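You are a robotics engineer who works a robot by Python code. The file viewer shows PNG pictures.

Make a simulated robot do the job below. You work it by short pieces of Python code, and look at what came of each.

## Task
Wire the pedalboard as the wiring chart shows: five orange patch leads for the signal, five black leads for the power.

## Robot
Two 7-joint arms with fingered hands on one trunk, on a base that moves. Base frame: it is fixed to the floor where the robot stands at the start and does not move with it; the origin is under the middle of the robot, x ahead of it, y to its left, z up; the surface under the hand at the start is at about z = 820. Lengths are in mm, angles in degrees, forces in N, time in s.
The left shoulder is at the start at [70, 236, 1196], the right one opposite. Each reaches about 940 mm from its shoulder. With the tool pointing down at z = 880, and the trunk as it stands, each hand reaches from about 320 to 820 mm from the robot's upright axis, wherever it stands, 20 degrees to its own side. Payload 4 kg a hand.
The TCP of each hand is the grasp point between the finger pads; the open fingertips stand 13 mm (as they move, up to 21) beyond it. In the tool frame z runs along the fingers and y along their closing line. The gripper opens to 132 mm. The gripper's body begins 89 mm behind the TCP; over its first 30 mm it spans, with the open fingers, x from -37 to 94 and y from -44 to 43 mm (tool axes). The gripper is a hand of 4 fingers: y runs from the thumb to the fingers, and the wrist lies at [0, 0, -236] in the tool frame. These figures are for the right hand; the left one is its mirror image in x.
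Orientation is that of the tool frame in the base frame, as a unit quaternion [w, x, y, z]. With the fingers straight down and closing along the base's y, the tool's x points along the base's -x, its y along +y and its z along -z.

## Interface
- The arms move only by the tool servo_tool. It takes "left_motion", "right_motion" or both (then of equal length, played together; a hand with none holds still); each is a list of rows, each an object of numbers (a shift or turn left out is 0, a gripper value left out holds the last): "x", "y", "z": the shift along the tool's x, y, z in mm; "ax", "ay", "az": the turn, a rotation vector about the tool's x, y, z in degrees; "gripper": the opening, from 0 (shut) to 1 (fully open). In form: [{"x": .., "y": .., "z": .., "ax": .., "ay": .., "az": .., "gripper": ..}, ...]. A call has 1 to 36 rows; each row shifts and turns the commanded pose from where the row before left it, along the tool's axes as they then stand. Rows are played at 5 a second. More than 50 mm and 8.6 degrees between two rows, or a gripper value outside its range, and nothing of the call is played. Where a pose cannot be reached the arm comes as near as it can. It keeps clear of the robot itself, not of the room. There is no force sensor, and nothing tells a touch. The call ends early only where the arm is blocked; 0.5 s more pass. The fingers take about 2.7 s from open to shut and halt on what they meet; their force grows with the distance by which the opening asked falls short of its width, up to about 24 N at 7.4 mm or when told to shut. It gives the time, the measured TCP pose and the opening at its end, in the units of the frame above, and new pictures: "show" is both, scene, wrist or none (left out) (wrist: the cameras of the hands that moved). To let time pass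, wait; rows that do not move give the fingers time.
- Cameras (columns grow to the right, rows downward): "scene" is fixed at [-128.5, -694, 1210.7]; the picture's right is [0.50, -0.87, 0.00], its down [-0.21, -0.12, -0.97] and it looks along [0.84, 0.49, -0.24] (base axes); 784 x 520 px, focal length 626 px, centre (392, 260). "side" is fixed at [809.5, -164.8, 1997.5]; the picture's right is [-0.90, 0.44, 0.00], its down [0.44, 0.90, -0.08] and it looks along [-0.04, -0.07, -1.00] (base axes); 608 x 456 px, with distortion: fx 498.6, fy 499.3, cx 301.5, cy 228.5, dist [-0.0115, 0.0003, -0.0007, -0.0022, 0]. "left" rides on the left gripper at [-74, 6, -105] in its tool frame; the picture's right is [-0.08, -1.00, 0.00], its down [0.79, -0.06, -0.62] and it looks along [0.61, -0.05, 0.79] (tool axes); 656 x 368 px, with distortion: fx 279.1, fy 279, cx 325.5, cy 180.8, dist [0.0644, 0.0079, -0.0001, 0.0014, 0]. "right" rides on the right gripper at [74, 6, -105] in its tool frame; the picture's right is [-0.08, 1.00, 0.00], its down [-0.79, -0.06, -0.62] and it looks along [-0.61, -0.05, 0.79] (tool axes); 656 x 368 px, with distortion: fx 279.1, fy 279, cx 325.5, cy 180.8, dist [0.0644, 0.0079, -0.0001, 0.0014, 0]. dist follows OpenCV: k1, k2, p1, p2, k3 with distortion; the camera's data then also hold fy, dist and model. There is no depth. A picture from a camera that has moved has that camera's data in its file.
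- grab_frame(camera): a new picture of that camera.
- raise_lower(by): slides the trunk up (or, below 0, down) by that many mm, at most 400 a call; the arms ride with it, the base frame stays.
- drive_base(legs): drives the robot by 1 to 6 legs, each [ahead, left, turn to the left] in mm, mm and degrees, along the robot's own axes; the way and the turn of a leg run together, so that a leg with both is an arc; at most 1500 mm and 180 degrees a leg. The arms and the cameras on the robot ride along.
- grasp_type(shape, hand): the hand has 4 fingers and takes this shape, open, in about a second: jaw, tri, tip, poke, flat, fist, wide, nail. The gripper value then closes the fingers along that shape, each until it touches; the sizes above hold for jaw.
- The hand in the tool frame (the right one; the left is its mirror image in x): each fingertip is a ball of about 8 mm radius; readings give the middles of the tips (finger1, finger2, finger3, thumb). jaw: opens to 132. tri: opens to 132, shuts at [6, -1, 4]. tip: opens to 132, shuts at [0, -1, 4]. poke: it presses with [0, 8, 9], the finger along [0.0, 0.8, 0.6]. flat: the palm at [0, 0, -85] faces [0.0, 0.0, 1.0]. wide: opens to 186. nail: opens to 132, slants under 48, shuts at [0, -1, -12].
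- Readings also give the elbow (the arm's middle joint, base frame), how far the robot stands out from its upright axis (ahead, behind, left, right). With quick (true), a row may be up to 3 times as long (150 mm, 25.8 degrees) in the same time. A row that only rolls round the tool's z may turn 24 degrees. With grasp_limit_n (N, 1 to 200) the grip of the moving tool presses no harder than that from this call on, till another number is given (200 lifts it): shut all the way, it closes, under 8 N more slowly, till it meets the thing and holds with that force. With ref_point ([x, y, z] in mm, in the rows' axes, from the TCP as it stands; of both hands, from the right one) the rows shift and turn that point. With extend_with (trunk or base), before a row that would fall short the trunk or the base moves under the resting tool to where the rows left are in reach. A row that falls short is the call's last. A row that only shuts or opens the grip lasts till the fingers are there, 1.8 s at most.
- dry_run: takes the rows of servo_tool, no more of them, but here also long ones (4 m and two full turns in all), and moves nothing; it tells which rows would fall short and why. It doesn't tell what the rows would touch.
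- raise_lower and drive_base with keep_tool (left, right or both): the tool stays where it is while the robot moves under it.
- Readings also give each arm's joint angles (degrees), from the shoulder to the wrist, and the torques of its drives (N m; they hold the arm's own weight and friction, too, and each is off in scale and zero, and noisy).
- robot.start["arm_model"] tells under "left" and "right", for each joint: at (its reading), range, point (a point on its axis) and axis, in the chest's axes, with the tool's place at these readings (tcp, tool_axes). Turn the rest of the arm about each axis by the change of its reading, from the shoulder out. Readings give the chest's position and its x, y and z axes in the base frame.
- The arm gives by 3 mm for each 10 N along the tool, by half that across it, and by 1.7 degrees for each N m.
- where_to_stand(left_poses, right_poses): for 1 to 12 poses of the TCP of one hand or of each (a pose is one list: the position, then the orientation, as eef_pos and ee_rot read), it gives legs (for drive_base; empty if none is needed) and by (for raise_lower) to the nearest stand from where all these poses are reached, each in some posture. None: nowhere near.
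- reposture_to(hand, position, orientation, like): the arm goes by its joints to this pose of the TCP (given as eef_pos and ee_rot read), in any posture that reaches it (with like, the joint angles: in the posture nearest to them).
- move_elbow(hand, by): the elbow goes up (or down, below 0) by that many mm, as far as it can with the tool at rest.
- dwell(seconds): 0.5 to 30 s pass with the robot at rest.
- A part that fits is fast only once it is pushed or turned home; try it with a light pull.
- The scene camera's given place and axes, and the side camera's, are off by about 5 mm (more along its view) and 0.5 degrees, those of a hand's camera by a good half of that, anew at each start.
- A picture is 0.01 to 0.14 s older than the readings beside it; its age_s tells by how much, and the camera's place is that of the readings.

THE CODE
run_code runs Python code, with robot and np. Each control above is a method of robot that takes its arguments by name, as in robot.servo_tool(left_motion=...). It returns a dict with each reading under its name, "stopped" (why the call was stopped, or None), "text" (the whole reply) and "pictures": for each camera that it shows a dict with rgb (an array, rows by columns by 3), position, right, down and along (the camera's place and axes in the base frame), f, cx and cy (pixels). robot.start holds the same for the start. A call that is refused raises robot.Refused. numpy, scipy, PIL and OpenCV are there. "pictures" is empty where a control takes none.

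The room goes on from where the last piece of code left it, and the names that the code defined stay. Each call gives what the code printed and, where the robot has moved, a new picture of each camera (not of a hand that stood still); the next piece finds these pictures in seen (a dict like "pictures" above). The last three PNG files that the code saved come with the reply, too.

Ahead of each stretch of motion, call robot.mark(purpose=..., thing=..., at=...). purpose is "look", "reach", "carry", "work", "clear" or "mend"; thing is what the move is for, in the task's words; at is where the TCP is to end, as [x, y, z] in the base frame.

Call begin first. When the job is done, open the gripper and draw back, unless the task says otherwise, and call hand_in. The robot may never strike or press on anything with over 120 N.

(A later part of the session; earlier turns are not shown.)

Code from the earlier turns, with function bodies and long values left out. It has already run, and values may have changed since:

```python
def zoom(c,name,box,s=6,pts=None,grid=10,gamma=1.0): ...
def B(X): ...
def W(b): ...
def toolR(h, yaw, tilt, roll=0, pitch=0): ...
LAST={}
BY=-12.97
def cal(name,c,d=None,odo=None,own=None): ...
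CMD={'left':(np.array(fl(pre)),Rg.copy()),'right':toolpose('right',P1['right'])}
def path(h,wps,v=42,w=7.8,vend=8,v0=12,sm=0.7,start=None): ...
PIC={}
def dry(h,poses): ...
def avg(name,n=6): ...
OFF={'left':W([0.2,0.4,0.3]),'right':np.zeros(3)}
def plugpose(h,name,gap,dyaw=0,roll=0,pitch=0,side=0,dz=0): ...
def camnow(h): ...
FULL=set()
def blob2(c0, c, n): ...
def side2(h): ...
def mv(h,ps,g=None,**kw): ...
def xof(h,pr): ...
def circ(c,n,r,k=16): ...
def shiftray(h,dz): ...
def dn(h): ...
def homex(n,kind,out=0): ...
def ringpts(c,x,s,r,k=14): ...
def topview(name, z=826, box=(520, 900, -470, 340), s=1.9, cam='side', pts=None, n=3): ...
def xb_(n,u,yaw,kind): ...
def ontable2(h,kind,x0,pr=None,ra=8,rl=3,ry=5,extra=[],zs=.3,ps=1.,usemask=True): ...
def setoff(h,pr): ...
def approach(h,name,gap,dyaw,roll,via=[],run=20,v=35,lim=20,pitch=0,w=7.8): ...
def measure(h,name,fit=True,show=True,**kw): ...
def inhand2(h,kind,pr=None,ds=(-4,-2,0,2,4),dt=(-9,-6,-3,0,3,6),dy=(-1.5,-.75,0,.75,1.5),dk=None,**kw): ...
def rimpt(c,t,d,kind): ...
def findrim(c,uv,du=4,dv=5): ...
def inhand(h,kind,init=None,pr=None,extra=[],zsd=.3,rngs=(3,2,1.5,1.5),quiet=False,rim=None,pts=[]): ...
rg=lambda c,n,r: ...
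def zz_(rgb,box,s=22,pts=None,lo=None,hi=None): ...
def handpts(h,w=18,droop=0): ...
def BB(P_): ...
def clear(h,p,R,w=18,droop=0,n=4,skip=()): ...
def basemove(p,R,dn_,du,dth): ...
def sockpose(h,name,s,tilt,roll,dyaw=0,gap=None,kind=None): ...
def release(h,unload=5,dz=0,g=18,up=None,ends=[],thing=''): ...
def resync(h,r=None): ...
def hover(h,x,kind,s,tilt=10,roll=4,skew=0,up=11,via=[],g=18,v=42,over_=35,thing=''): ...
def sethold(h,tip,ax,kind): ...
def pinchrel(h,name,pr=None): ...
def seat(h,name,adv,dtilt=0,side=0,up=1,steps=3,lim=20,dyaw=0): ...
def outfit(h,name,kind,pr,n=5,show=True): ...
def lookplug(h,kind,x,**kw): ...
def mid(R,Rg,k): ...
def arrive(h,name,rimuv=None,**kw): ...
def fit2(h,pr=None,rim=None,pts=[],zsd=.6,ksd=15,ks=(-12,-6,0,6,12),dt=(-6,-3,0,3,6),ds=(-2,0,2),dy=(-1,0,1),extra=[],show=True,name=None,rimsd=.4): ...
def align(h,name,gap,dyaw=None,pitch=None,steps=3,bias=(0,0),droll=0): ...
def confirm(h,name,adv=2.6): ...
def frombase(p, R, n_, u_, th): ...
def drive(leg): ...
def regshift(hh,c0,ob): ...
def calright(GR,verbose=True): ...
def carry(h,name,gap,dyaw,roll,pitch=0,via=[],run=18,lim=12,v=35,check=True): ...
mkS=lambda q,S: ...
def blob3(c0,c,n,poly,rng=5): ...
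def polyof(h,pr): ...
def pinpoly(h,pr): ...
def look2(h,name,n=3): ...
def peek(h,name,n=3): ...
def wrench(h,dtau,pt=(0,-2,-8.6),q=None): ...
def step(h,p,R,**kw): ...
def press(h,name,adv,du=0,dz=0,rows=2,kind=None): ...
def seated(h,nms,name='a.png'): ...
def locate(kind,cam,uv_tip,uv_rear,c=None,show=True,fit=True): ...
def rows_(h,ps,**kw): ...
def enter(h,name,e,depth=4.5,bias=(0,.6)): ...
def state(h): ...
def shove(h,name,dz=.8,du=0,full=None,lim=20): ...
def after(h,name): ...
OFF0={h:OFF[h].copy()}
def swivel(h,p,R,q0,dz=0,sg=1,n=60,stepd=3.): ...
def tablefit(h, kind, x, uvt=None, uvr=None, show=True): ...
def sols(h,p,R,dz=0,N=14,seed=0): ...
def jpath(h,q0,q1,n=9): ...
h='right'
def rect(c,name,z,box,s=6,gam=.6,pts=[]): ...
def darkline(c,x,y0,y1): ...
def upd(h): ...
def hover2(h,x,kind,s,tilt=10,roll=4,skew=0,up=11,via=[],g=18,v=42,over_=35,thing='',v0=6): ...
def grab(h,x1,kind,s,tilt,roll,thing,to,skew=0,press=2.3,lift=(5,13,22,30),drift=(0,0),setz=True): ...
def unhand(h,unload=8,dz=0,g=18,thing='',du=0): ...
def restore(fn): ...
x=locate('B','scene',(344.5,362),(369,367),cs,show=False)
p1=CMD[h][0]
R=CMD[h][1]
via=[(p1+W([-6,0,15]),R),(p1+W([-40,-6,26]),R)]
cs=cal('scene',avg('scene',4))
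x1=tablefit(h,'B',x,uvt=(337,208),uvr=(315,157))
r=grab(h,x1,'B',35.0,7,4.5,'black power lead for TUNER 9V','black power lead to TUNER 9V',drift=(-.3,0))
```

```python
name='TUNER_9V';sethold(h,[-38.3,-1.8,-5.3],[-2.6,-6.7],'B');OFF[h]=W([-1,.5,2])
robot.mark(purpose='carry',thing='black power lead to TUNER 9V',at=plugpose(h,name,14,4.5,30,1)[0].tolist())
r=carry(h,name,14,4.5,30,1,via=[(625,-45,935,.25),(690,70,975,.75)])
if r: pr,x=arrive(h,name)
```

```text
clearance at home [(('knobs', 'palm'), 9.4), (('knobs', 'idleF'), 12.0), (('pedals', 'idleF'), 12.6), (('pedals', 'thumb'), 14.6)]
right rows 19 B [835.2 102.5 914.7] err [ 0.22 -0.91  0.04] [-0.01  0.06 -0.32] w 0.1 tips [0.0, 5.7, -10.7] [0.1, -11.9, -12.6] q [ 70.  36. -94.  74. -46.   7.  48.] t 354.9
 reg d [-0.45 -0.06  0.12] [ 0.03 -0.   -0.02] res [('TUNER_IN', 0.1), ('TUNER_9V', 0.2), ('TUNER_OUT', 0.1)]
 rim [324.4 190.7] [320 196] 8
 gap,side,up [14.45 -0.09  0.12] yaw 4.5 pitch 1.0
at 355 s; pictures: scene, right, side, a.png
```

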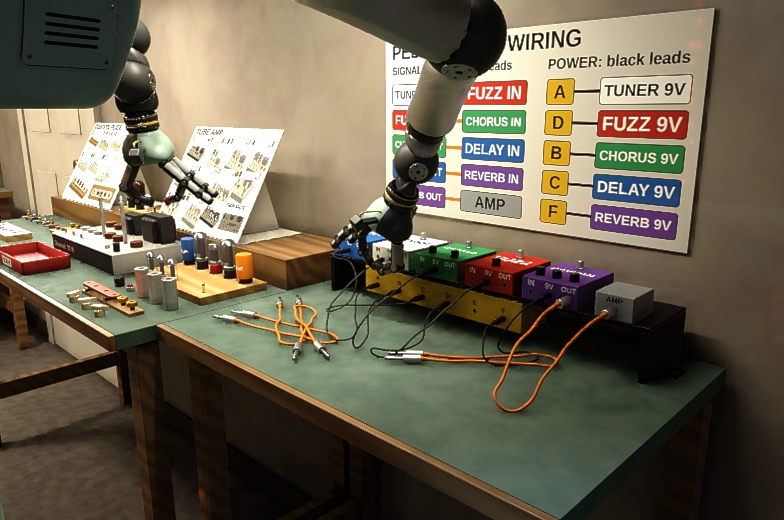

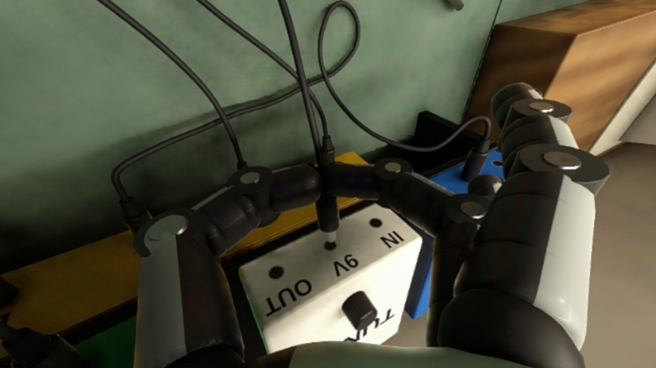

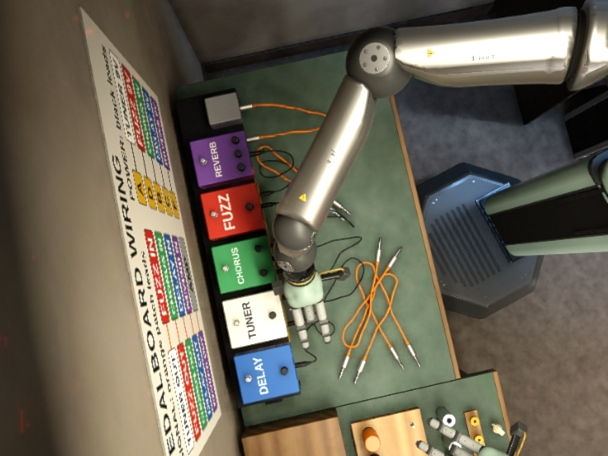

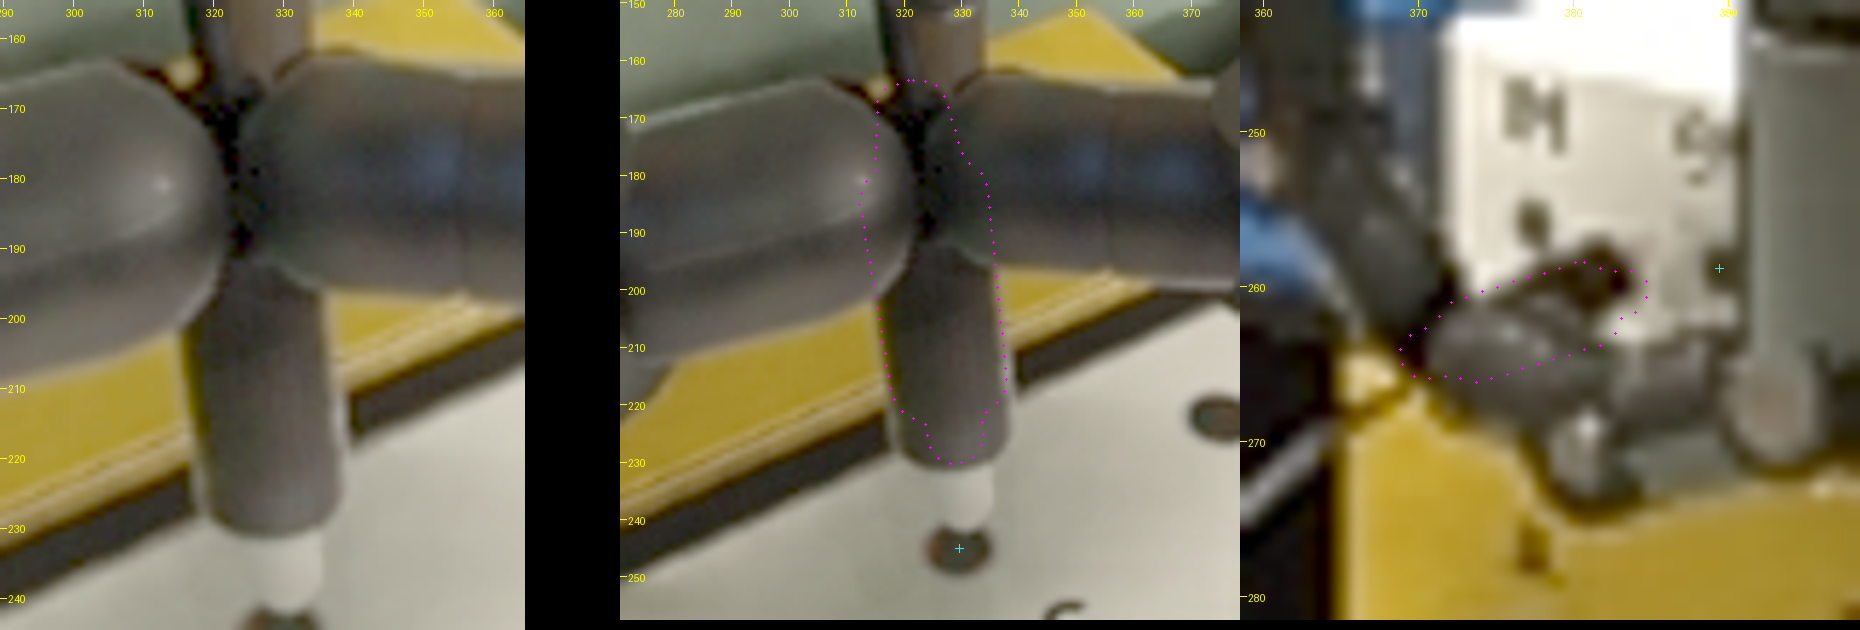

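```python
sethold(h,[-39.2,-1.2,-13.0],[-2.7,-6.8],'B')
x=fit2(h,rim=(325,193),ks=(0,),dt=(-1,0,1),ds=(0,),dy=(0,),zsd=.4,name=name,ksd=4)
for a in[(2,3,0),(2,3,-3),(2,3,-5)]: ps,cl=align(h,name,3.5,a[0],a[1],4,droll=a[2])
```

```text
fit tip [872.4  97.6 928.6] yaw -0.6 pitch 10.8 [] sd [0.4 0.2 0.4 0.6 0.6] [(86, 0.27)]
 in hand: tip [-39.1  -1.2 -12.6] s 39.6 axis [-2.9 -6.7] tilt -8.6 skew 2.4 priors [ 0.2 -0.   0.6 -0.1]
 gap,side,up [13.76 -3.2   6.78] yaw 0.2 pitch 10.8
 clearance at home [(('pedals', 'idleF'), 2.2), (('knobs', 'palm'), 2.3), (('knobs', 'idleF'), 7.2), (('pedals', 'thumb'), 9.9)]
 clearance at home [(('pedals', 'idleF'), 1.1), (('knobs', 'palm'), 5.8), (('knobs', 'idleF'), 6.2), (('pedals', 'thumb'), 10.6)]
 clearance at home [(('pedals', 'idleF'), 0.6), (('knobs', 'idleF'), 5.8), (('knobs', 'palm'), 8.0), (('pedals', 'thumb'), 11.3)]
at 355 s; pictures: a.png
```

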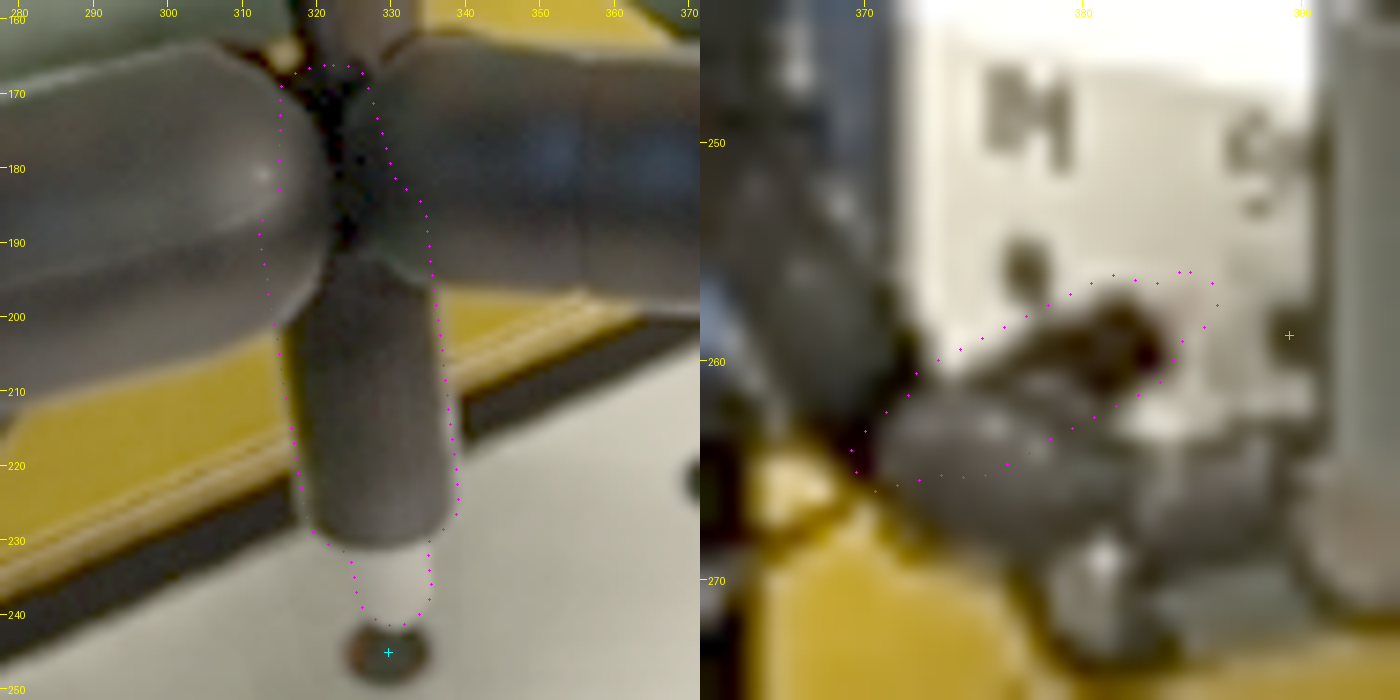

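```python
ps,cl=align(h,name,3.5,3,4,4,droll=-1.5,bias=(0,.5))
robot.mark(purpose='carry',thing='black power lead to TUNER 9V',at=ps[-1][0].tolist())
r=mv(h,ps);pr,x,e=peek(h,name)
```

```text
clearance at home [(('pedals', 'idleF'), 3.5), (('knobs', 'palm'), 4.6), (('knobs', 'idleF'), 8.5), (('pedals', 'thumb'), 9.6)]
right rows 4 B [844.8 101.8 914.1] err [ 0.94 -2.57  1.18] [-0.06 -0.19 -0.21] w 0.1 tips [0.0, 5.7, -10.7] [0.1, -11.9, -12.6] q [ 73.  28. -97.  59. -53.  19.  45.] t 356.0
 reg d [ 0.7  -0.16  0.82] [ 0.01 -0.01 -0.01] res [('TUNER_IN', 0.0), ('TUNER_OUT', 0.0)]
 target (array([-0.1,  0.2]), 0.07038942520640029, 25, 0.98)
 reg d [ 0.59 -0.13  0.85] [-0.01 -0.01 -0.01] res [('TUNER_IN', 0.2), ('TUNER_OUT', 0.1), ('TUNER_9V', 0.1), ('TUNER_9V', 0.1), ('TUNER_9V', 0.1)]
 gap,side,up [ 2.91 -0.11  1.37] yaw 3.0 pitch 4.0 pinch [42.3 -2.2 -1.4] [33.38, 0.93, 6.77, 0.95, 0.47, 0.33, 0.14]
at 356 s; pictures: scene, right, side, a.png
```

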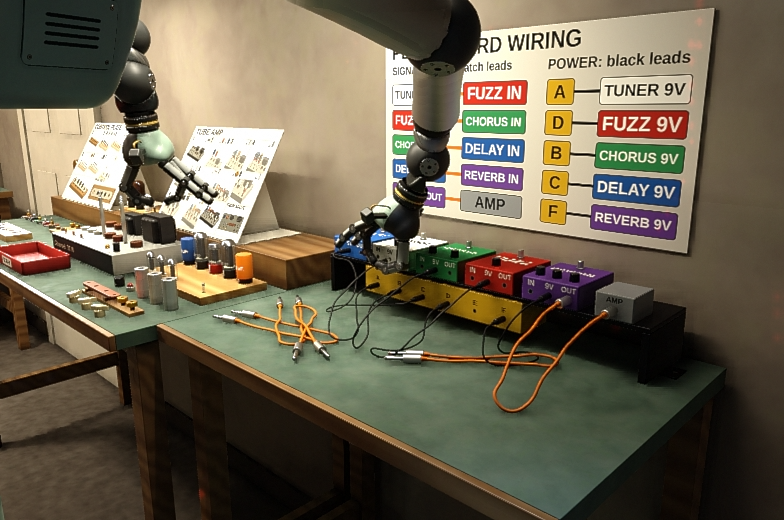

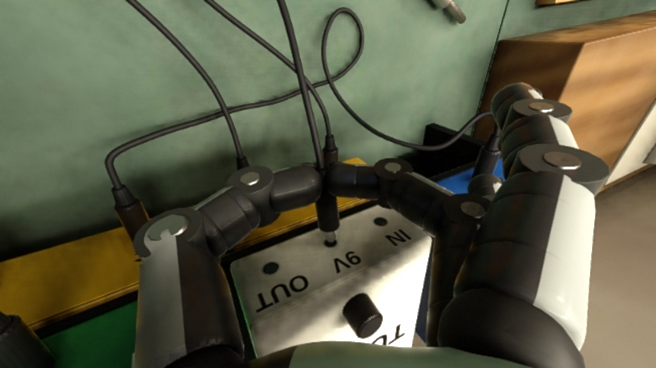

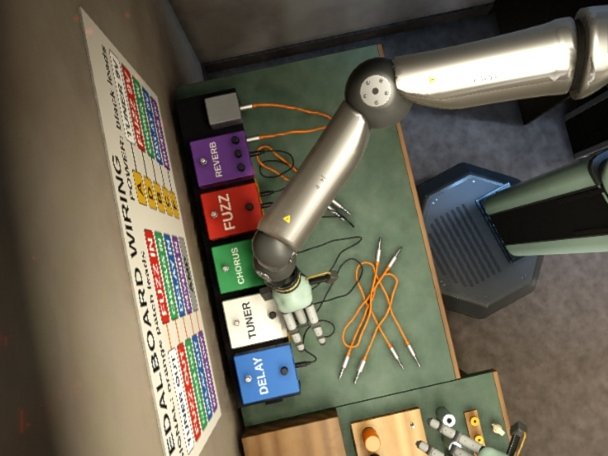

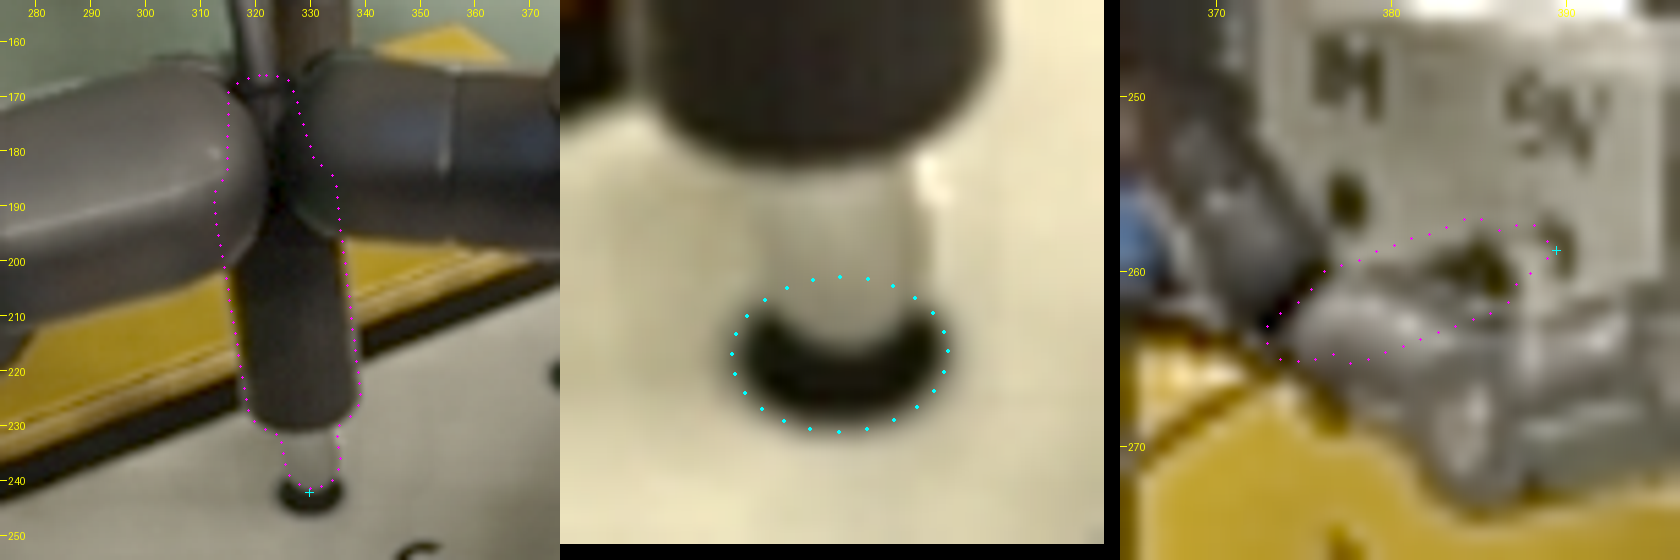

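```python
OFF0[h]=OFF[h].copy();d=enter(h,name,e,depth=4.2,bias=(0,.8))
PIC[h]=avg(h,3);c=camnow(h);zoom(c,None,[290,170,375,260],7,gamma=.5).save('b.png');upd(h);e2=pinchrel(h,name);print(e2)
if d[0]>2.2 and d[1]<2.1:
    ok=shove(h,name,dz=1.2-e2[2],du=-.3-e2[1]);print(ok);pr=after(h,name)
```

```text
depth 1.6 lag 2.6 lat [-1.3 -1.3] F [ 3.9 -0.4  1.7] 357.1
[37.81558285 -3.44385568 -2.70345772]
at 357 s; pictures: scene, right, side, b.png
```

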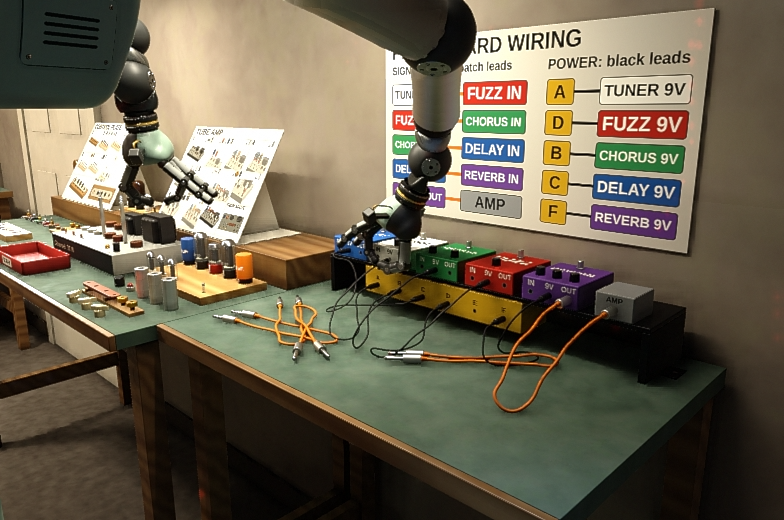

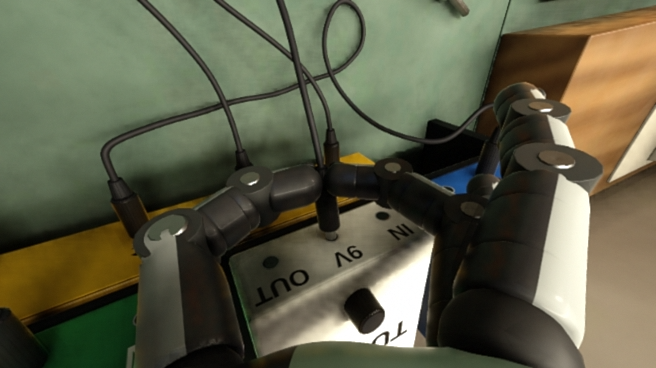

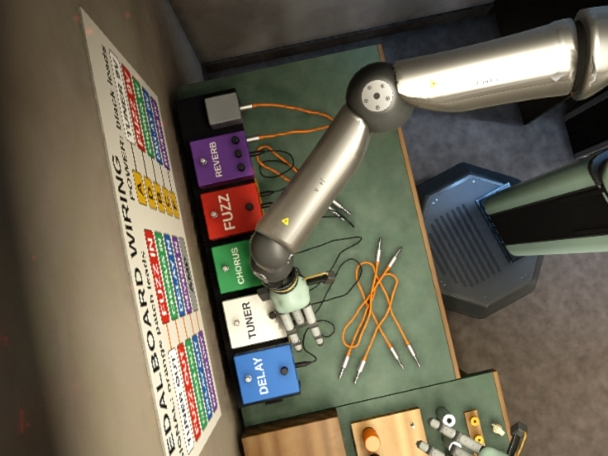

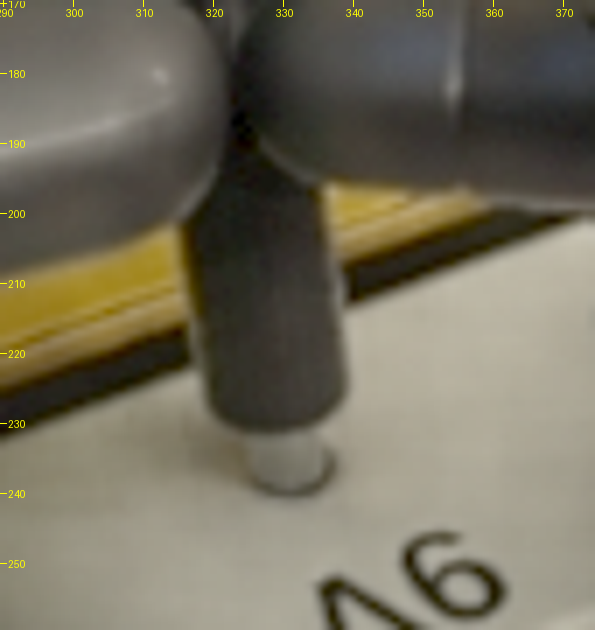

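```python
ok=shove(h,name,dz=3.3,du=2.8,full=8.5);print(ok);pr=after(h,name)
```

```text
depth 1.6 lag 2.6 lat [-1.3 -1.3] F [ 3.9 -0.4  1.7] 357.1
  depth 3.7 lag 9.5 lat [ 0.6 -0.3] F [14.   0.8  5.9] 357.9
  depth 5.5 lag 5.2 lat [1.7 2. ] F [11.1 -0.1  5.9] 358.3
  freed by (0, 2)
  depth 8.3 lag 7.7 lat [0.6 3.5] F [12.7  0.   3.2] 359.1
  depth 8.5 lag 10.0 lat [0.9 3.2] F [19.4  0.8  5.6] 359.8
  at the stop
True
 reg d [ 0.18  0.62 -1.53] [-0.15  0.01  0.12] res [('DELAY_OUT', 0.2), ('TUNER_OUT', 0.1)]
 pinch [30.8 -0.5  0.3]
at 360 s; pictures: scene, right, side, a.png
```

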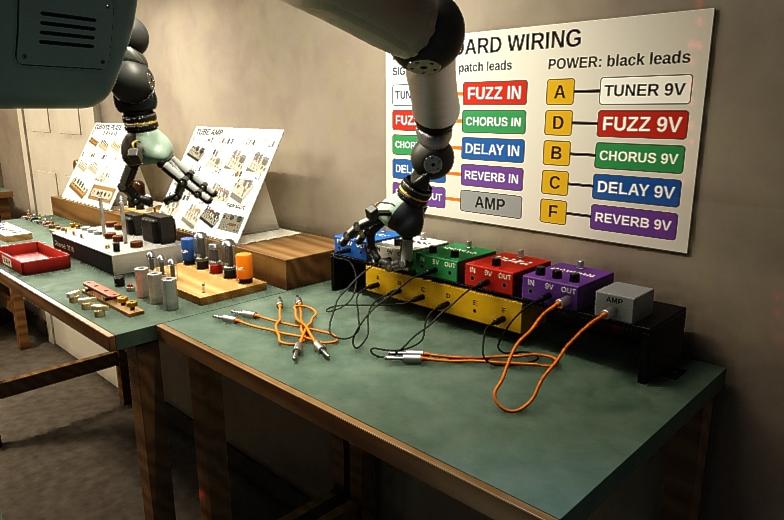

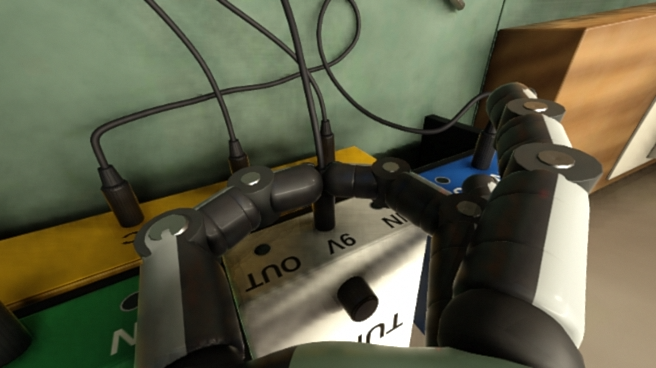

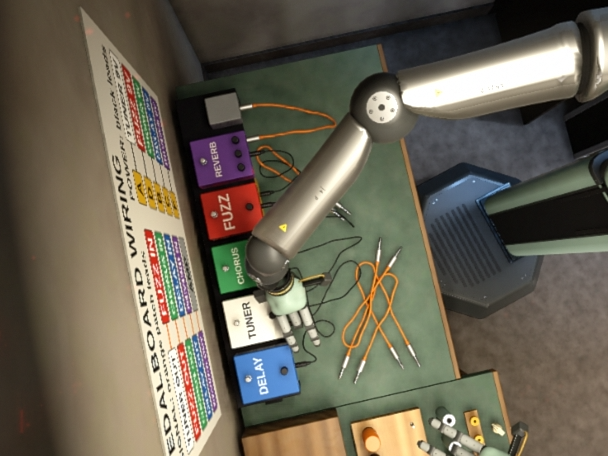

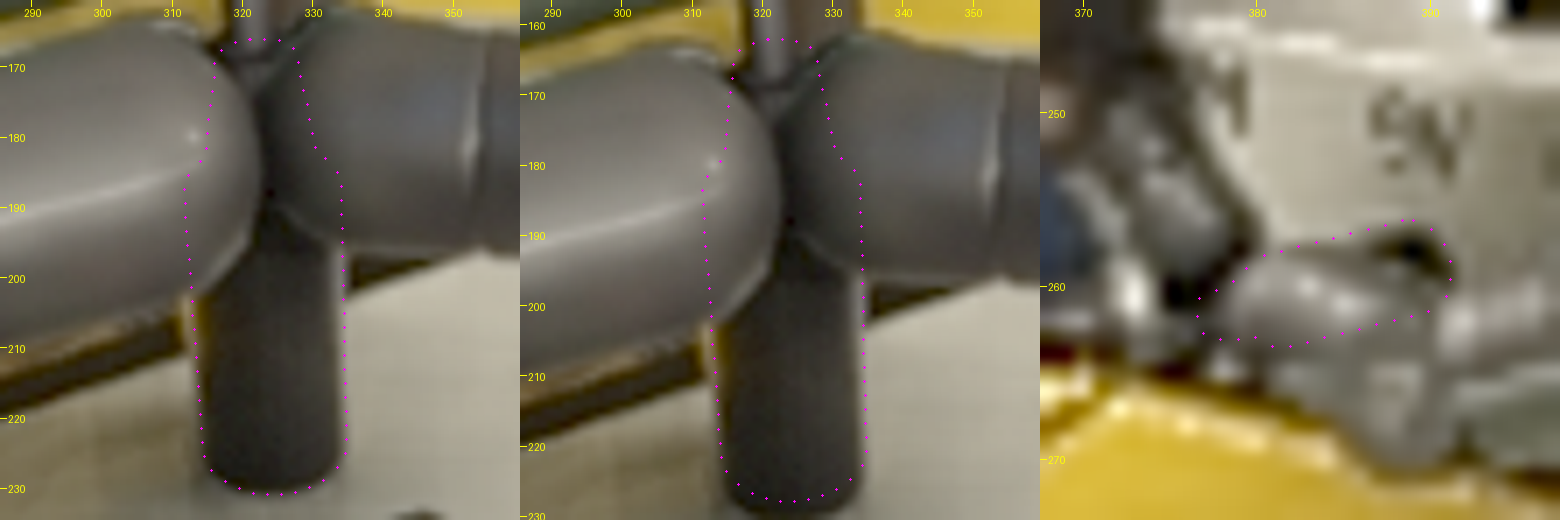

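```python
FULL.add('TUNER_9V');F0=set(FULL)
plan=[('left','REVERB_IN',26),('right','FUZZ_OUT',3),('left','FUZZ_IN',26),('right','CHORUS_OUT',3),('left','CHORUS_IN',26),('right','TUNER_OUT',3),('left','DELAY_IN',26),('right','DELAY_OUT',26)]
for hh,nm,rl in plan:
    for r_,tl,dy in ([(rl,0,0),(rl-5,0,0),(rl+5,0,0)] if rl>10 else [(1,0,0),(4,0,0),(7,0,0),(4,8,0),(4,0,3),(4,0,-3)]):
        p,R=sockpose(hh,nm,64,tl,r_,dy);print(hh,nm,r_,tl,dy,clear(hh,p,R,4,2,n=4))
    FULL.add(nm)
FULL.clear();FULL.update(F0)
for b in[(200,30,-15),(215,0,-15),(225,-40,-10),(225,-60,-8)]:
    print(b)
    for hh,nm,rl in plan[:3]:
        p,R=sockpose(hh,nm,64,0,rl,0);p,R=frombase(p,R,*b);print('  ',nm,[s for s in sols(hh,p,R) if s[0][2]<-60])
```

```text
left REVERB_IN 26 0 0 [(('pedals', 'idleF'), 3.8), (('FUZZ_9V', 'thumb'), 7.1), (('knobs', 'idleF'), 11.1), (('REVERB_9V', 'finger'), 13.0)]
left REVERB_IN 21 0 0 [(('pedals', 'idleF'), 3.4), (('REVERB_OUT', 'idleF'), 7.9), (('REVERB_9V', 'finger'), 10.6), (('knobs', 'idleF'), 10.6)]
left REVERB_IN 31 0 0 [(('FUZZ_9V', 'thumb'), 3.0), (('pedals', 'idleF'), 5.8), (('knobs', 'palm'), 11.2), (('knobs', 'idleF'), 11.6)]
right FUZZ_OUT 1 0 0 [(('FUZZ_9V', 'finger'), 0.4), (('pedals', 'idleF'), 1.6), (('REVERB_IN', 'thumb'), 3.5), (('deck', 'idleF'), 5.3)]
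right FUZZ_OUT 4 0 0 [(('pedals', 'idleF'), 1.8), (('REVERB_IN', 'thumb'), 2.0), (('FUZZ_9V', 'finger'), 2.1), (('deck', 'idleF'), 7.9)]
right FUZZ_OUT 7 0 0 [(('REVERB_IN', 'thumb'), 0.5), (('pedals', 'idleF'), 2.1), (('FUZZ_9V', 'finger'), 3.7), (('knobs', 'idleF'), 9.8)]
right FUZZ_OUT 4 8 0 [(('REVERB_IN', 'thumb'), 2.1), (('FUZZ_9V', 'finger'), 2.5), (('pedals', 'idleF'), 2.6), (('deck', 'idleF'), 9.8)]
right FUZZ_OUT 4 0 3 [(('REVERB_IN', 'thumb'), 1.1), (('FUZZ_9V', 'finger'), 2.6), (('pedals', 'idleF'), 5.6), (('deck', 'idleF'), 11.1)]
right FUZZ_OUT 4 0 -3 [(('pedals', 'idleF'), -2.0), (('FUZZ_9V', 'finger'), 1.8), (('REVERB_IN', 'thumb'), 2.2), (('deck', 'idleF'), 5.4)]
left FUZZ_IN 26 0 0 [(('pedals', 'idleF'), 3.8), (('CHORUS_9V', 'thumb'), 7.1), (('knobs', 'idleF'), 11.1), (('FUZZ_9V', 'finger'), 13.0)]
left FUZZ_IN 21 0 0 [(('pedals', 'idleF'), 3.4), (('FUZZ_OUT', 'idleF'), 7.9), (('FUZZ_9V', 'finger'), 10.6), (('knobs', 'idleF'), 10.6)]
left FUZZ_IN 31 0 0 [(('CHORUS_9V', 'thumb'), 3.0), (('pedals', 'idleF'), 5.8), (('knobs', 'palm'), 11.2), (('knobs', 'idleF'), 11.6)]
right CHORUS_OUT 1 0 0 [(('CHORUS_9V', 'finger'), 0.4), (('pedals', 'idleF'), 1.6), (('FUZZ_IN', 'thumb'), 3.5), (('deck', 'idleF'), 5.3)]
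right CHORUS_OUT 4 0 0 [(('pedals', 'idleF'), 1.8), (('FUZZ_IN', 'thumb'), 2.0), (('CHORUS_9V', 'finger'), 2.1), (('deck', 'idleF'), 7.9)]
right CHORUS_OUT 7 0 0 [(('FUZZ_IN', 'thumb'), 0.5), (('pedals', 'idleF'), 2.1), (('CHORUS_9V', 'finger'), 3.7), (('knobs', 'idleF'), 9.8)]
right CHORUS_OUT 4 8 0 [(('FUZZ_IN', 'thumb'), 2.1), (('CHORUS_9V', 'finger'), 2.5), (('pedals', 'idleF'), 2.6), (('deck', 'idleF'), 9.8)]
right CHORUS_OUT 4 0 3 [(('FUZZ_IN', 'thumb'), 1.1), (('CHORUS_9V', 'finger'), 2.6), (('pedals', 'idleF'), 5.6), (('deck', 'idleF'), 11.1)]
right CHORUS_OUT 4 0 -3 [(('pedals', 'idleF'), -2.0), (('CHORUS_9V', 'finger'), 1.8), (('FUZZ_IN', 'thumb'), 2.2), (('deck', 'idleF'), 5.4)]
left CHORUS_IN 26 0 0 [(('pedals', 'idleF'), 3.8), (('TUNER_9V', 'thumb'), 7.1), (('knobs', 'idleF'), 11.1), (('CHORUS_9V', 'finger'), 13.0)]
left CHORUS_IN 21 0 0 [(('pedals', 'idleF'), 3.4), (('CHORUS_OUT', 'idleF'), 7.9), (('CHORUS_9V', 'finger'), 10.6), (('knobs', 'idleF'), 10.6)]
left CHORUS_IN 31 0 0 [(('TUNER_9V', 'thumb'), 3.0), (('pedals', 'idleF'), 5.8), (('knobs', 'palm'), 11.2), (('knobs', 'idleF'), 11.6)]
right TUNER_OUT 1 0 0 [(('TUNER_9V', 'finger'), 0.4), (('pedals', 'idleF'), 1.6), (('CHORUS_IN', 'thumb'), 3.5), (('deck', 'idleF'), 5.3)]
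right TUNER_OUT 4 0 0 [(('pedals', 'idleF'), 1.8), (('CHORUS_IN', 'thumb'), 2.0), (('TUNER_9V', 'finger'), 2.1), (('deck', 'idleF'), 7.9)]
right TUNER_OUT 7 0 0 [(('CHORUS_IN', 'thumb'), 0.5), (('pedals', 'idleF'), 2.1), (('TUNER_9V', 'finger'), 3.7), (('knobs', 'idleF'), 9.8)]
right TUNER_OUT 4 8 0 [(('CHORUS_IN', 'thumb'), 2.1), (('TUNER_9V', 'finger'), 2.5), (('pedals', 'idleF'), 2.6), (('deck', 'idleF'), 9.8)]
right TUNER_OUT 4 0 3 [(('CHORUS_IN', 'thumb'), 1.1), (('TUNER_9V', 'finger'), 2.6), (('pedals', 'idleF'), 5.6), (('deck', 'idleF'), 11.1)]
right TUNER_OUT 4 0 -3 [(('pedals', 'idleF'), -2.0), (('TUNER_9V', 'finger'), 1.8), (('CHORUS_IN', 'thumb'), 2.2), (('deck', 'idleF'), 5.4)]
left DELAY_IN 26 0 0 [(('pedals', 'idleF'), 3.8), (('knobs', 'idleF'), 11.1), (('DELAY_9V', 'finger'), 13.0), (('pedals', 'finger'), 24.9)]
left DELAY_IN 21 0 0 [(('pedals', 'idleF'), 3.4), (('DELAY_9V', 'finger'), 10.6), (('knobs', 'idleF'), 10.6), (('pedals', 'finger'), 24.8)]
left DELAY_IN 31 0 0 [(('pedals', 'idleF'), 5.8), (('knobs', 'idleF'), 11.6), (('DELAY_9V', 'finger'), 15.0), (('deck', 'thumb'), 25.2)]
right DELAY_OUT 26 0 0 [(('pedals', 'idleF'), 3.8), (('TUNER_9V', 'thumb'), 7.1), (('knobs', 'idleF'), 11.1), (('DELAY_9V', 'finger'), 13.0)]
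right DELAY_OUT 21 0 0 [(('pedals', 'idleF'), 3.4), (('DELAY_IN', 'idleF'), 7.9), (('DELAY_9V', 'finger'), 10.6), (('knobs', 'idleF'), 10.6)]
right DELAY_OUT 31 0 0 [(('TUNER_9V', 'thumb'), 3.0), (('pedals', 'idleF'), 5.8), (('knobs', 'palm'), 11.2), (('knobs', 'idleF'), 11.6)]
(200, 30, -15)
   REVERB_IN [([75, -8, -115, 25, -44, 28, 62], 15)]
   FUZZ_OUT []
   FUZZ_IN [([70, 17, -88, 53, -56, 5, 46], 28)]
(215, 0, -15)
   REVERB_IN [([70, 3, -89, 39, -56, 5, 47], 26)]
   FUZZ_OUT [([81, -18, -145, 25, -49, 43, 50], 2)]
   FUZZ_IN [([68, 24, -87, 63, -56, 3, 49], 28), ([60, 22, -67, 59, -65, -9, 38], 19)]
(225, -40, -10)
   REVERB_IN [([70, 3, -89, 43, -56, 5, 46], 26)]
   FUZZ_OUT [([79, -9, -113, 30, -68, 15, 34], 14)]
   FUZZ_IN [([69, 23, -88, 63, -56, 4, 46], 28), ([62, 21, -72, 60, -65, -6, 38], 19)]
(225, -60, -8)
   REVERB_IN [([70, 3, -90, 44, -57, 5, 45], 26)]
   FUZZ_OUT [([78, -7, -109, 33, -69, 10, 36], 15)]
   FUZZ_IN [([70, 22, -89, 62, -57, 5, 45], 27), ([63, 21, -74, 59, -65, -4, 36], 19)]
at 360 s; pictures: none, as the robot has not moved
```

```python
via=unhand(h,9,-1,18,'black power lead in TUNER 9V')
pt,Rt=W([725,-165,1055]),toolR(h,BY+75,5,3)
ps=path(h,via+[(W([770,30,1000]),mid(CMD[h][1],Rt,.35)),(pt,Rt)],v0=6,vend=12);r=dry(h,ps)
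if 'every row' in r['text']:
    robot.mark(purpose='clear',thing='black power lead in TUNER 9V',at=pt.tolist());r=mv(h,ps)
    cd=cal('side',avg('side',5));cs=cal('scene',avg('scene',5))
    rect(cd,'a.png',828,(560,900,-60,330),3.6,gam=.8);zoom(cs,None,[205,222,455,375],7,gamma=.8).save('b.png')
```

```text
dry 13 every row is in reach
right fingertips at the last pose, as now bent (base frame): [[569.0, -298.0, 1070.0], [655.0, -318.0, 1067.0], [591.0, -258.0, 1074.0], [686.0, -335.0, 1066.0]]
right rows 13 B [ 725.1 -166.8 1057. ] err [ 0.1  -1.76  1.99] [ 0.29  0.01 -0.35] w 18.4 tips [-0.2, 17.0, -11.4] [-0.1, -18.7, -11.9] q [ 104.   69. -112.  113.  -76.    6.  -16.] t 364.3
at 364 s; pictures: scene, right, side, a.png, b.png
```

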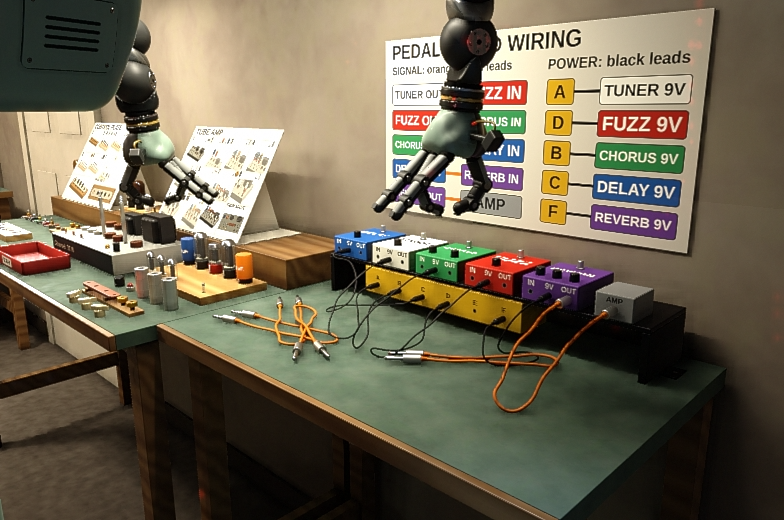

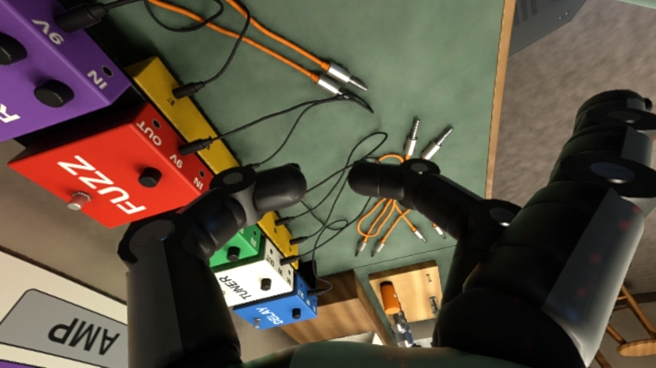

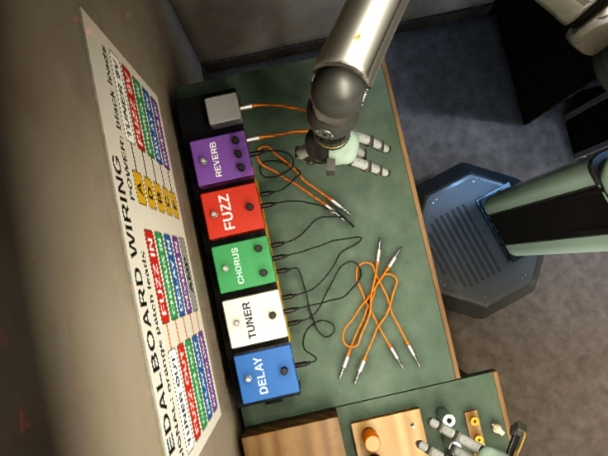

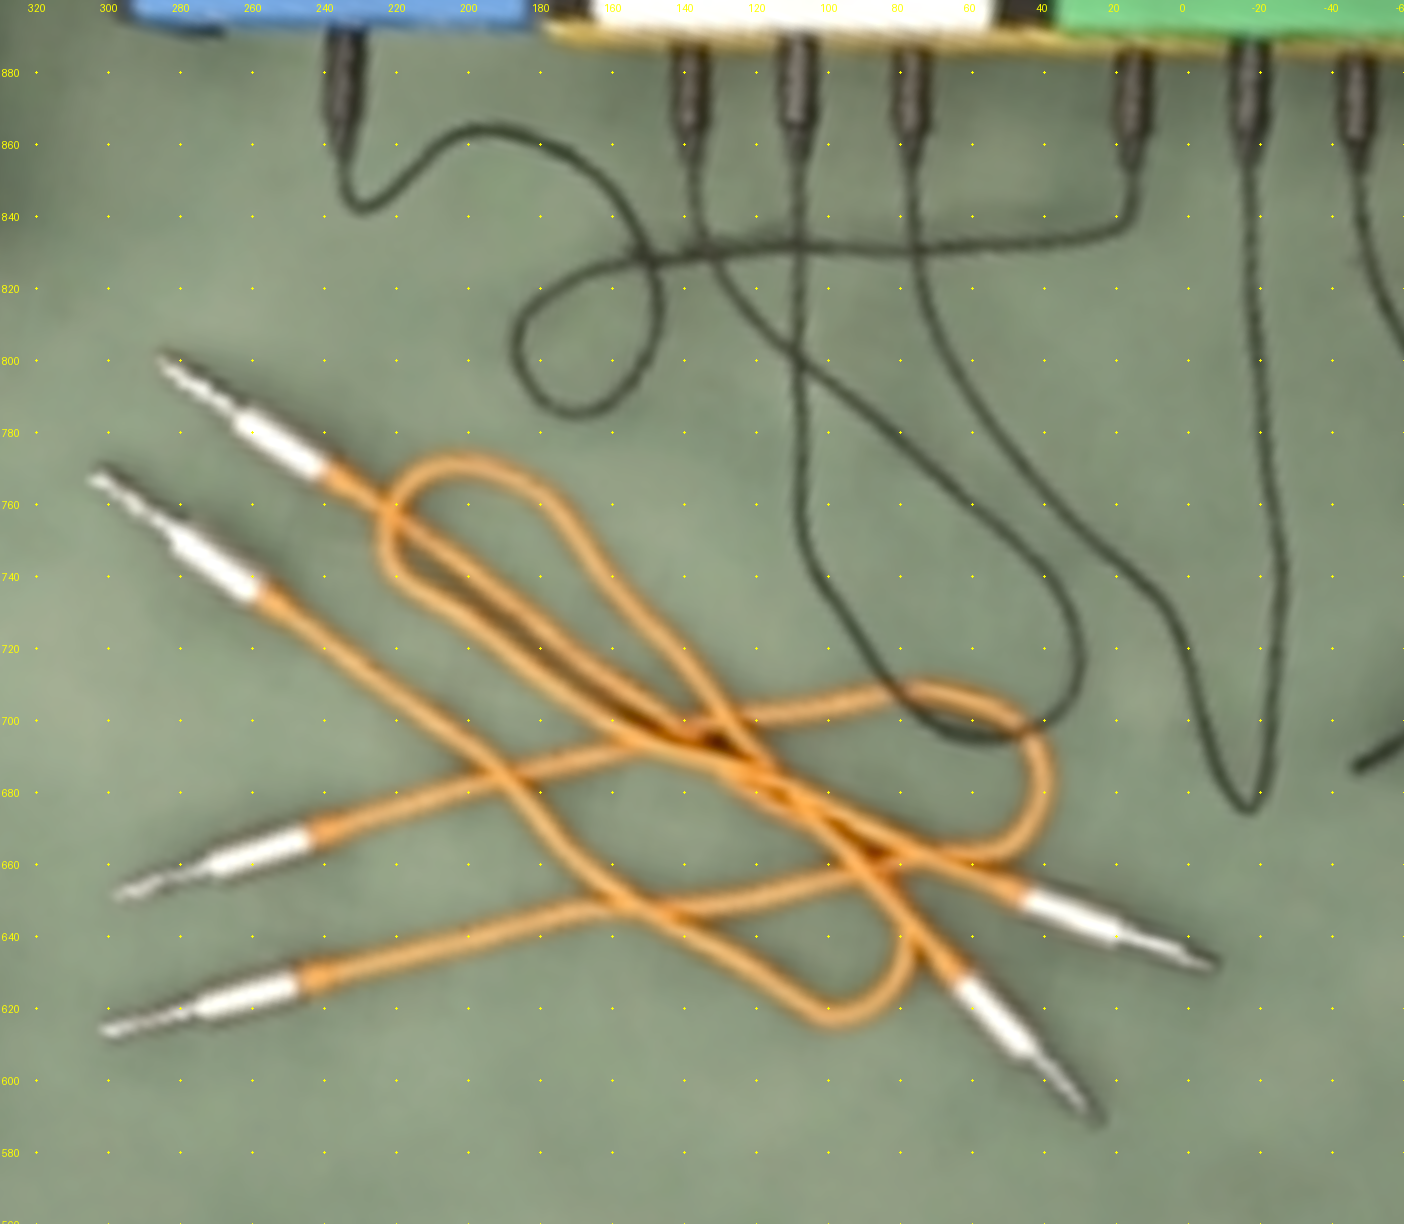

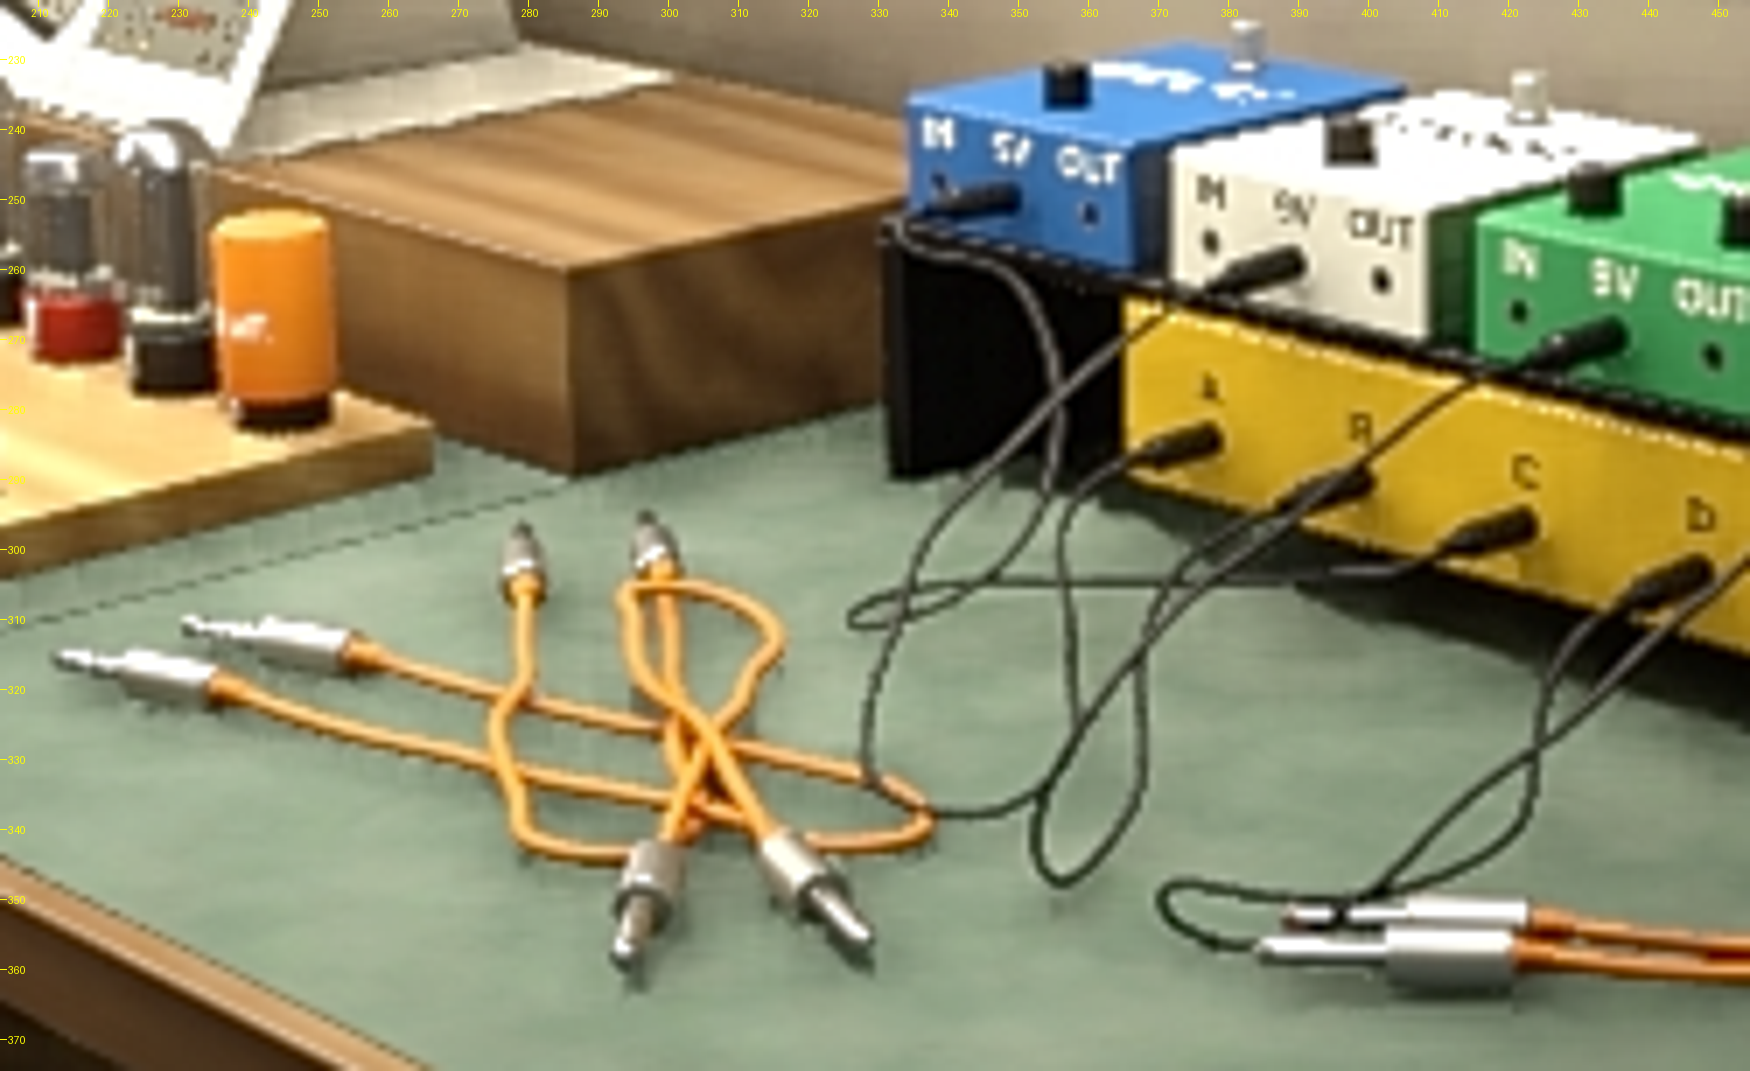

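```python
def goto(n_,u_,th):
    x0=np.array(LAST['robot x, y, heading']);b=B(np.r_[x0[:2],0]);t0=x0[2]-BY;m=np.radians((t0+th)/2);d=np.array([n_,u_])-b[:2]
    leg=[round(float(d[0]*np.cos(m)+d[1]*np.sin(m)),1),round(float(-d[0]*np.sin(m)+d[1]*np.cos(m)),1),round(float(th-t0),1)];print(leg)
    return drive(leg)
def swing(n_,u_,th):
    x0=np.array(LAST['robot x, y, heading']);b=B(np.r_[x0[:2],0]);a=np.radians(th-(x0[2]-BY));Rz=np.array([[np.cos(a),-np.sin(a),0],[np.sin(a),np.cos(a),0],[0,0,1]])
    for k in('left_eef_pos','right_eef_pos','left_elbow','right_elbow'): print(k,(np.array([n_,u_,0])+Rz@(B(np.array(LAST[k]))-b)).round())
swing(228,-35,-7)
xa=locate('O','scene',(329,356),(312.5,340),cs,show=True)
robot.mark(purpose='reach',thing='orange patch lead for REVERB IN',at=W([746,170,1021]).tolist())
r=goto(228,-35,-7)
```

```text
left_eef_pos [ 742.  166. 1021.]
right_eef_pos [ 631. -445. 1056.]
left_elbow [ 580.  425. 1351.]
right_elbow [ 379. -609. 1418.]
[629.1  -7.9 827.7] -117.2
[23.6, -99.0, -22.0]
left [ 741.  173. 1020.]
right [ 634. -439. 1058.]
None base [230.9 -35.    0. ] -6.83 366.0
at 366 s; pictures: scene, right, left, side, b.png
```

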